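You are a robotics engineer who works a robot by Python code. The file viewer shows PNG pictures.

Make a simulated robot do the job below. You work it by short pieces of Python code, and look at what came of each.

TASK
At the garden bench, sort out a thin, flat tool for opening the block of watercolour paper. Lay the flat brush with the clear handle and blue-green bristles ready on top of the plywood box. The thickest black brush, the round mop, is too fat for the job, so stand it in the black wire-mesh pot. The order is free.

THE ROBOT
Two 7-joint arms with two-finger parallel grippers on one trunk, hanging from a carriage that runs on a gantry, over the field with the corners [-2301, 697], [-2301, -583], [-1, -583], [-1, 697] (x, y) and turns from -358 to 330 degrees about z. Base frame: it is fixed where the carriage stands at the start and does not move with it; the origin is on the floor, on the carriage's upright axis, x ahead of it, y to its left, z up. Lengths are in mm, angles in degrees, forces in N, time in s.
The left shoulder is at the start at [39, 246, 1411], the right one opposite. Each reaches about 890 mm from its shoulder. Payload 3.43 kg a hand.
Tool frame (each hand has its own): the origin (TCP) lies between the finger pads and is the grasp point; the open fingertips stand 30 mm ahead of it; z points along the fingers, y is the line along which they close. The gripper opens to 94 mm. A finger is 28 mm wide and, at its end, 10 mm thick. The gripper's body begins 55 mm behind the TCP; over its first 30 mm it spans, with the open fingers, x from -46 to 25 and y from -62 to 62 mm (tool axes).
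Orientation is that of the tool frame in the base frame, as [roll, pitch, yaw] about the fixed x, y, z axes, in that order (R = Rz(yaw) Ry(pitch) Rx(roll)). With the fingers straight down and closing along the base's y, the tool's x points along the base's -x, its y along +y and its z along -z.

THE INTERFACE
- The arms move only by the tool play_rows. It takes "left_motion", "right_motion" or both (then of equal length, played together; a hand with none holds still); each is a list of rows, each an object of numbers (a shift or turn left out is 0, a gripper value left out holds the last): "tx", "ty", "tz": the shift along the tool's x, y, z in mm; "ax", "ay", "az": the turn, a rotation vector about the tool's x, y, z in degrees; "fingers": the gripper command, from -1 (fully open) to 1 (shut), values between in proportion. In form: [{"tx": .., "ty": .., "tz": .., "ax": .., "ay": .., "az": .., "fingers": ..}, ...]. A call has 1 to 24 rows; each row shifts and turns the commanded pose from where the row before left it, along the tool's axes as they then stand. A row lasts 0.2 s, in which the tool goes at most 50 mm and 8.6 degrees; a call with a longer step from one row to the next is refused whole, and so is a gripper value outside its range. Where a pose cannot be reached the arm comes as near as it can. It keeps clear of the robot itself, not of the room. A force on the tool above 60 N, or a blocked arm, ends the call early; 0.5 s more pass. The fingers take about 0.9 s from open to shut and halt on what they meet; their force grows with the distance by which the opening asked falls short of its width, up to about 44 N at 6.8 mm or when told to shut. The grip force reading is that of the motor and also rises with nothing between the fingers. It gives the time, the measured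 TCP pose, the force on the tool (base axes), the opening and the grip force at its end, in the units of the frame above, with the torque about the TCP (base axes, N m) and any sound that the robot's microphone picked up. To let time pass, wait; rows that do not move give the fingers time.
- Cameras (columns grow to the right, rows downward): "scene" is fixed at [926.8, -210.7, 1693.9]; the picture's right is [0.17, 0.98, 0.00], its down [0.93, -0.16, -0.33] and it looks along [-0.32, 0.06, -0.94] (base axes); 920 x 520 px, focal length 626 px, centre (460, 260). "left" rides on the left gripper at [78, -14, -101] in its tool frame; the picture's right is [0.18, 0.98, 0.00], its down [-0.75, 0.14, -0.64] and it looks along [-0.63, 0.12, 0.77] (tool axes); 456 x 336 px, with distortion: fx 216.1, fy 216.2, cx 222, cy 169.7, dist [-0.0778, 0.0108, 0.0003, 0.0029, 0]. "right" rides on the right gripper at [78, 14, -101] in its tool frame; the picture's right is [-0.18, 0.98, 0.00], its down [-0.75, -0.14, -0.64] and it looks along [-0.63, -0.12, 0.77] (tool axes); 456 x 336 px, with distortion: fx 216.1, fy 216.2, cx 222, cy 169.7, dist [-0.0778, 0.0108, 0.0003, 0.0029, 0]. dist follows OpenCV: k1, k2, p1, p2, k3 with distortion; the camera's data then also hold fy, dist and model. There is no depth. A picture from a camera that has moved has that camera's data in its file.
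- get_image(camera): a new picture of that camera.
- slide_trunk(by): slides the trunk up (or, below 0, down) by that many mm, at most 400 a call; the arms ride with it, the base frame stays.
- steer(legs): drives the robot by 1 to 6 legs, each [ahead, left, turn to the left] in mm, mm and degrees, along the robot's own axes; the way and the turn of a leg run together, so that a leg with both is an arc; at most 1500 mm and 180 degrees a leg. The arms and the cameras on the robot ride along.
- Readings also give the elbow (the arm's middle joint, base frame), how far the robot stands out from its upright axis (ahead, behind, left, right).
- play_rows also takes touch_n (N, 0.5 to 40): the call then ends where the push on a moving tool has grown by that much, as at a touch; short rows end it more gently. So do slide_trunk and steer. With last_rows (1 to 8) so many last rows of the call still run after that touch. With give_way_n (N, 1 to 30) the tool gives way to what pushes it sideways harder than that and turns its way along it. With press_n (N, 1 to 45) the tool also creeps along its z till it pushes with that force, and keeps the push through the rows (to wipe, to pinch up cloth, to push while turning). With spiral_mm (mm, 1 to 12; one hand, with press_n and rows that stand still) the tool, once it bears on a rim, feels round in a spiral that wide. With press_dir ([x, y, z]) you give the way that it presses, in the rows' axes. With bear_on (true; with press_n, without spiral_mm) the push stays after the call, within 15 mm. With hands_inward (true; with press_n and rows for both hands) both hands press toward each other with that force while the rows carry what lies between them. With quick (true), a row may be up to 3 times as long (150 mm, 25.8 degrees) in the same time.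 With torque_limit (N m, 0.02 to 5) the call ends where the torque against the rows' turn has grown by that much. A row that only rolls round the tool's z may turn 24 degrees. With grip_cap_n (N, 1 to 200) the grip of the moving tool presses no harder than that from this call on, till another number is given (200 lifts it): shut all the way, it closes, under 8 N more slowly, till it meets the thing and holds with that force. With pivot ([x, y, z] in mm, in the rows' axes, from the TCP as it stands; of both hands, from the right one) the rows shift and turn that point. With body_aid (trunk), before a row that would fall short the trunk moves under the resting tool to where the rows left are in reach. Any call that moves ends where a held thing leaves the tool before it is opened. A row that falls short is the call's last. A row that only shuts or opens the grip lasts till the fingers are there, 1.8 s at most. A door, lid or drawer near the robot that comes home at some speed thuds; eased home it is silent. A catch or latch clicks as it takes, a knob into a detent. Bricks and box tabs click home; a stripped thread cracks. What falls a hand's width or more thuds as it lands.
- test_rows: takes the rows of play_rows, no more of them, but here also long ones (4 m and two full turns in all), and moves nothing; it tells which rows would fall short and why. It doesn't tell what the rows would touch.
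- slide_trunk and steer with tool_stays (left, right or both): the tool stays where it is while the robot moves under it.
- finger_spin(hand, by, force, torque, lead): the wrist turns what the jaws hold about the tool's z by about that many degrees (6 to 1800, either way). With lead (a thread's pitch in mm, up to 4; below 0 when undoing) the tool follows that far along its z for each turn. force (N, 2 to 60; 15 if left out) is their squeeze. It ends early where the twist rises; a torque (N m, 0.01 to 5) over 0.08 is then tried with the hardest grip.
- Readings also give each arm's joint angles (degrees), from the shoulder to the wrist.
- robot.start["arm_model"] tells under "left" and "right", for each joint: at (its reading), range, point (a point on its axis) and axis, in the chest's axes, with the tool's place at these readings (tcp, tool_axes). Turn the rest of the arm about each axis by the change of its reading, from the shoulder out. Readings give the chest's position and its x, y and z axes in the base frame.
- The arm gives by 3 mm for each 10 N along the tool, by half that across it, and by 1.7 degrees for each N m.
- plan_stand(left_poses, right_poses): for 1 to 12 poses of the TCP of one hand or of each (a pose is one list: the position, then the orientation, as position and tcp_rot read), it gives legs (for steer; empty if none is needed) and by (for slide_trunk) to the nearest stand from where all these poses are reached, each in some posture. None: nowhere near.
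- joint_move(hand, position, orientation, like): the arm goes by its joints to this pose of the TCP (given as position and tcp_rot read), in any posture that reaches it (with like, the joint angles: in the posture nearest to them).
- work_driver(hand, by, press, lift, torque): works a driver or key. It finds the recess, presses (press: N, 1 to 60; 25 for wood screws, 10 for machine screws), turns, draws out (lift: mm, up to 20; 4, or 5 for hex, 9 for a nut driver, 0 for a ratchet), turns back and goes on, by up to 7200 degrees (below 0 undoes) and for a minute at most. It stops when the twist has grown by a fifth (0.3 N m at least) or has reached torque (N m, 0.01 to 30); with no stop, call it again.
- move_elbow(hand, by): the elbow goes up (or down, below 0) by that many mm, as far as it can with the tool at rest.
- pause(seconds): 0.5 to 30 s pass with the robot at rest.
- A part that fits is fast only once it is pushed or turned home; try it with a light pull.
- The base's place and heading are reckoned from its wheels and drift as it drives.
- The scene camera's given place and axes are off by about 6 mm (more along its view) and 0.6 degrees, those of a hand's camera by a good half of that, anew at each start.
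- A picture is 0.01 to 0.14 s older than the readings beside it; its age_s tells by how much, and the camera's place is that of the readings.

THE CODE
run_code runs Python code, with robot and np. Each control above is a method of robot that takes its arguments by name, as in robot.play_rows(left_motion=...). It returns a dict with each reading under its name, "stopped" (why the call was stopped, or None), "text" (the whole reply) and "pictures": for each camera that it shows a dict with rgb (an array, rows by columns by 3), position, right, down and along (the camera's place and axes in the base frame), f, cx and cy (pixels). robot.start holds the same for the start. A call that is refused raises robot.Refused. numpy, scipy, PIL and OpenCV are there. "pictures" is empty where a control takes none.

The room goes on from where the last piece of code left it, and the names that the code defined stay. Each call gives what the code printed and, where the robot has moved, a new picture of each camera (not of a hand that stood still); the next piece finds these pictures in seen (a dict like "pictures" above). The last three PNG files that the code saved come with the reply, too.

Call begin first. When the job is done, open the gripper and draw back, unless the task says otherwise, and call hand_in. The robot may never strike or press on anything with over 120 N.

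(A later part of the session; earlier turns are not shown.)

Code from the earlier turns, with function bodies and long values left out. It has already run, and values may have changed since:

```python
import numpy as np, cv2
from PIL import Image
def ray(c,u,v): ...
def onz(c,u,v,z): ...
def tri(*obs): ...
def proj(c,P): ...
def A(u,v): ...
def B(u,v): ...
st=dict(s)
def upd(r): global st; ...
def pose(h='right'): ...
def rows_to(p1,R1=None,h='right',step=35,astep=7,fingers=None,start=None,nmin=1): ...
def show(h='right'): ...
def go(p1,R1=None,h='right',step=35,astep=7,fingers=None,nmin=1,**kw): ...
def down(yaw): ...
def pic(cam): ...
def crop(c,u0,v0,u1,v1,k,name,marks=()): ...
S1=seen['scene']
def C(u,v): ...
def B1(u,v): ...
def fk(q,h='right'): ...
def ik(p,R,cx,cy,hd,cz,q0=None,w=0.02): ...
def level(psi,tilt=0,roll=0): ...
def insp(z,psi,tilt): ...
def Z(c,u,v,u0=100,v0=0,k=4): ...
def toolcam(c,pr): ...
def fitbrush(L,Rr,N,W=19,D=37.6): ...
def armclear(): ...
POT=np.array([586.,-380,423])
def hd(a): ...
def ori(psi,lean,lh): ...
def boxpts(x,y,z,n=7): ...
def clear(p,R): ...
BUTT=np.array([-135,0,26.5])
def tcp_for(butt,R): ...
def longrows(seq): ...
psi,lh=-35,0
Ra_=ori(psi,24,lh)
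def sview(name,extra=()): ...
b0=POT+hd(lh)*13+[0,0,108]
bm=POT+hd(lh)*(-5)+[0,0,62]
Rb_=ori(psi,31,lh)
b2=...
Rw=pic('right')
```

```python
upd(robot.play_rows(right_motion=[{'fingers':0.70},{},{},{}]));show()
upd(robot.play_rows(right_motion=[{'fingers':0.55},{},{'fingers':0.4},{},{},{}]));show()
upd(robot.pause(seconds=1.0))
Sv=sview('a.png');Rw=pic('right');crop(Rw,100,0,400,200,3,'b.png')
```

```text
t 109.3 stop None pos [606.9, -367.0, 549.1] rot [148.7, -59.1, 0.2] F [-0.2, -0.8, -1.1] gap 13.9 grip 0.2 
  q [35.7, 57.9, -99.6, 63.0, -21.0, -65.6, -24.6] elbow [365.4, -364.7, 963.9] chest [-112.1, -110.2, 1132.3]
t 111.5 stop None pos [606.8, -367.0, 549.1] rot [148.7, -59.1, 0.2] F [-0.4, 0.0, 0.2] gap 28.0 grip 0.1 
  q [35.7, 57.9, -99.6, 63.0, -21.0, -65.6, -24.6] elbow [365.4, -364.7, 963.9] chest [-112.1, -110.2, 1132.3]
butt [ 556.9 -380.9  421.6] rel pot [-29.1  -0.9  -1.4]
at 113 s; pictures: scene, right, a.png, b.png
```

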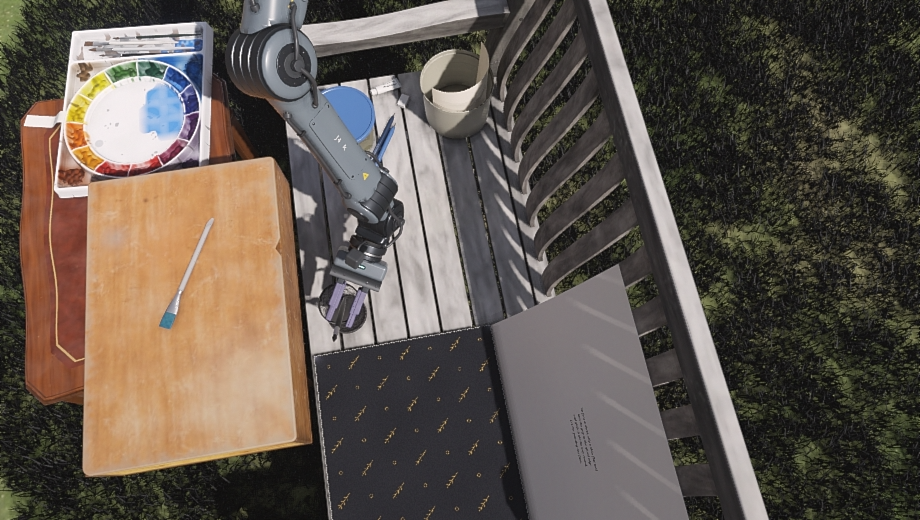

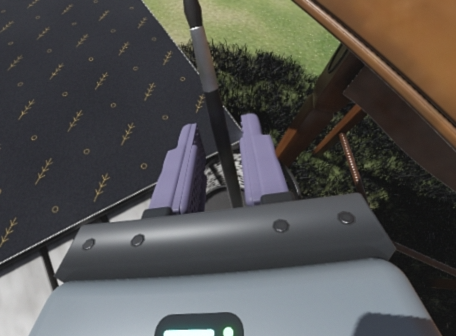

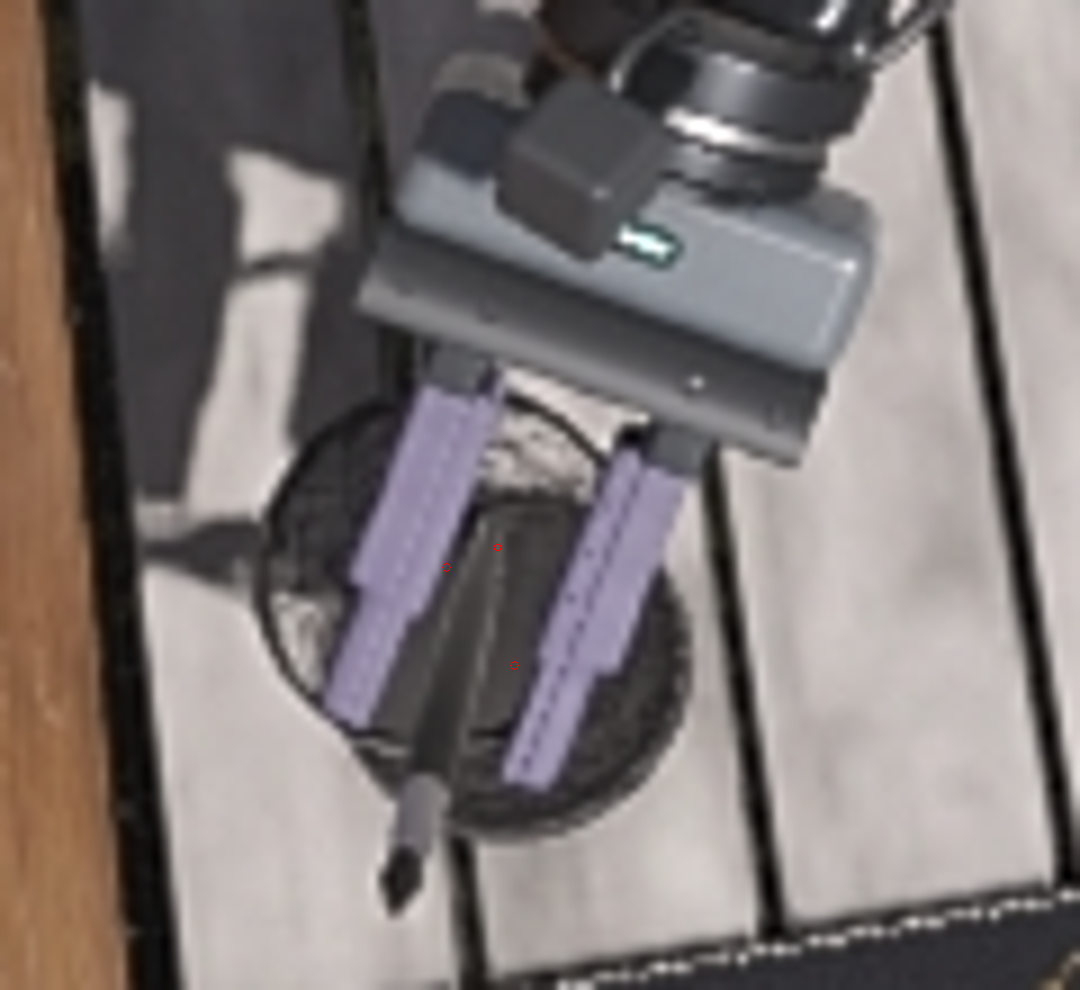

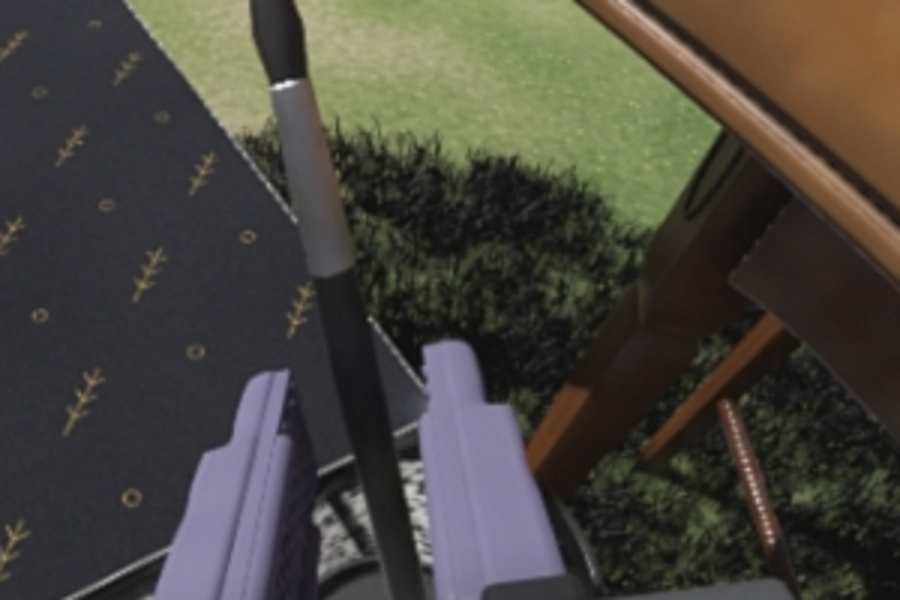

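```python
upd(robot.play_rows(right_motion=[{'tz':-5},{'tz':-10},{'tz':-15},{'tz':-20},{'tz':-20}]));show()
go([505,-280,640],level(-35,40),step=20,fingers=-1);armclear()
Rx=pic('right');crop(Rx,100,0,400,200,4,'a.png')
go([430,-220,700],down(-35),step=25);armclear()
upd(robot.slide_trunk(by=200));show()
upd(robot.pause(seconds=3))
Sf=pic('scene');crop(Sf,130,190,410,360,4,'b.png')
d=np.abs(cv2.GaussianBlur(Sf['rgb'],(0,0),1).astype(int)-cv2.GaussianBlur(S1['rgb'],(0,0),1).astype(int)).max(2)
Image.fromarray(np.clip(d*4,0,255).astype(np.uint8)).save('c.png')
```

```text
t 114.0 stop None pos [555.3, -331.9, 581.8] rot [148.9, -58.8, 0.1] F [0.5, 0.5, -0.2] gap 28.0 grip 0.2 
  q [31.9, 62.8, -89.9, 79.9, -30.6, -78.2, -20.0] elbow [364.5, -391.7, 980.6] chest [-112.2, -110.2, 1132.3]
t 115.4 stop None pos [504.4, -278.2, 638.9] rot [-180.0, -50.1, -35.1] F [0.0, 0.2, -0.6] gap 93.8 grip 0.0 
  q [3.6, 64.0, -39.0, 99.4, -63.9, -81.2, 5.2] elbow [329.2, -439.4, 967.9] chest [-112.3, -110.1, 1132.3]
["right joints allow a turn about the tool's z of: [360.0, -210.0]"]
axis distance to box (forearm, link5, link6) [212. 241. 213.] j5 [ 422. -211.  828.]
t 117.4 stop None pos [432.3, -219.4, 700.4] rot [-179.7, 0.0, -35.0] F [-0.1, -0.3, 0.4] gap 93.8 grip 0.1 
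  q [-5.4, 80.4, -19.0, 112.7, -70.5, -18.0, 10.9] elbow [343.9, -476.8, 1064.0] chest [-112.0, -110.3, 1132.0]
["right joints allow a turn about the tool's z of: [160.0, -180.0]"]
axis distance to box (forearm, link5, link6) [308. 275. 244.] j5 [ 452. -230.  965.]
t 120.4 stop None pos [431.6, -219.5, 901.1] rot [-179.7, 0.0, -35.0] F [0.3, -0.8, 0.0] gap 93.8 grip 0.1 
  q [-5.3, 80.6, -19.0, 112.9, -70.7, -17.9, 11.1] elbow [344.0, -473.6, 1263.3] chest [-111.3, -111.2, 1331.0]
at 123 s; pictures: scene, right, left, a.png, b.png, c.png
```

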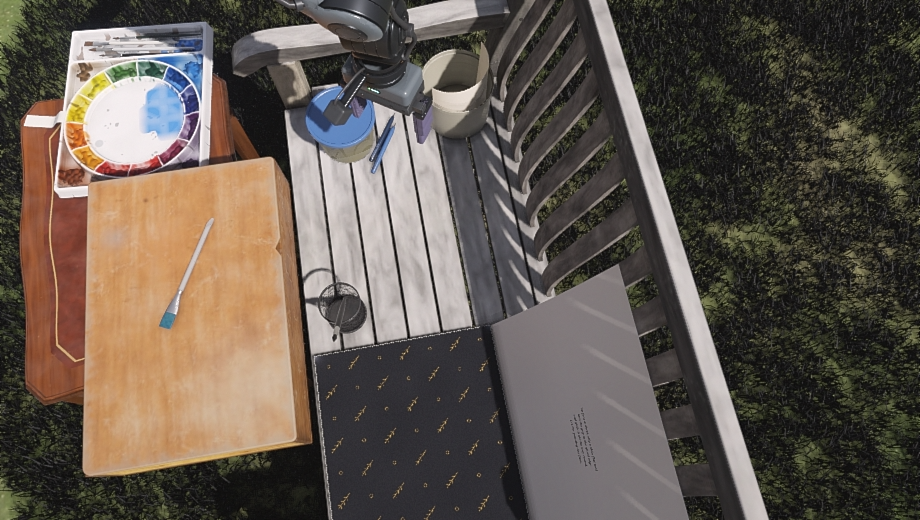

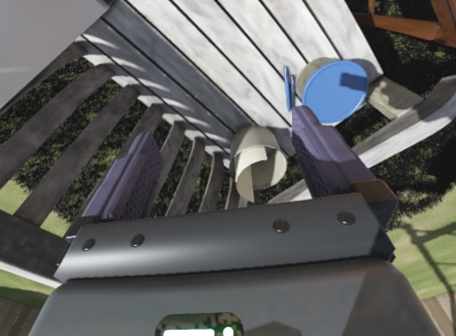

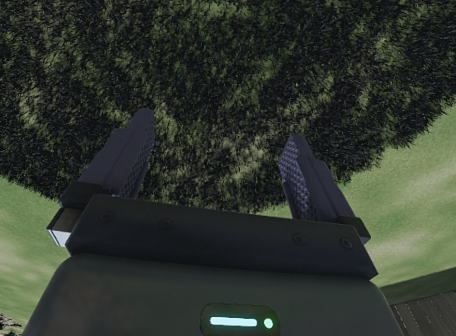

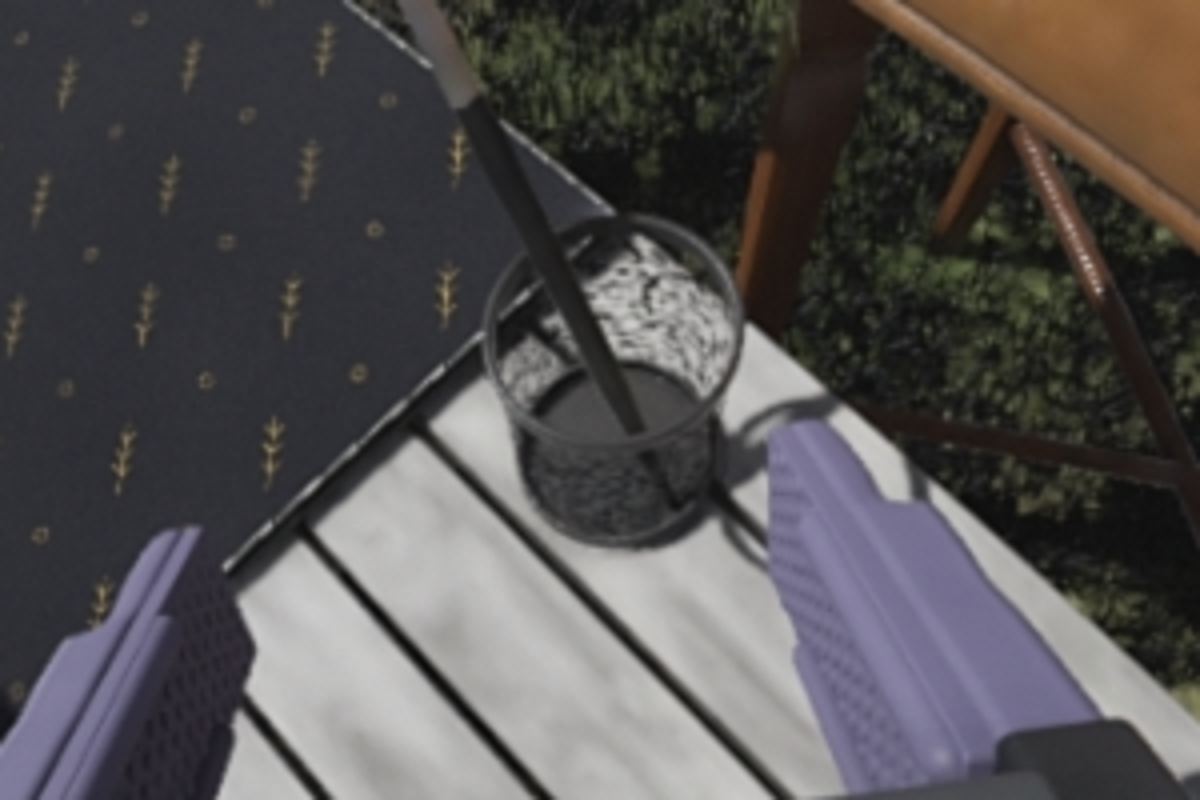

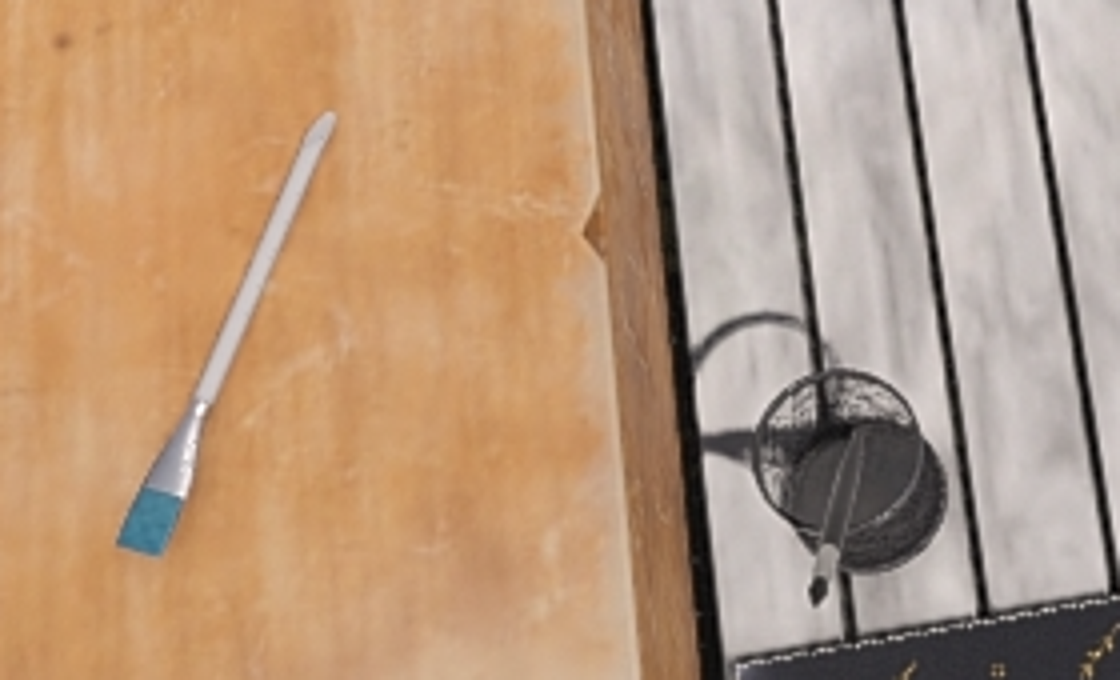

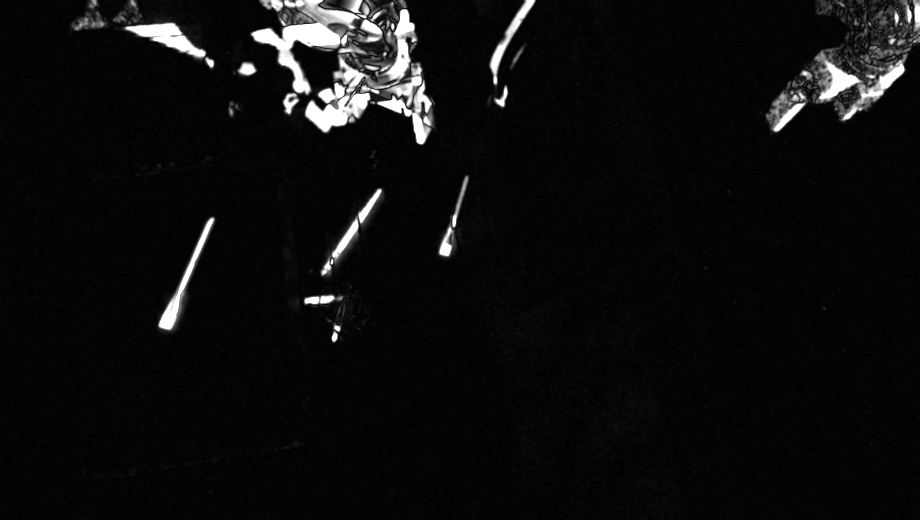

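Request:
hand_in()

```text
Handed in.
```

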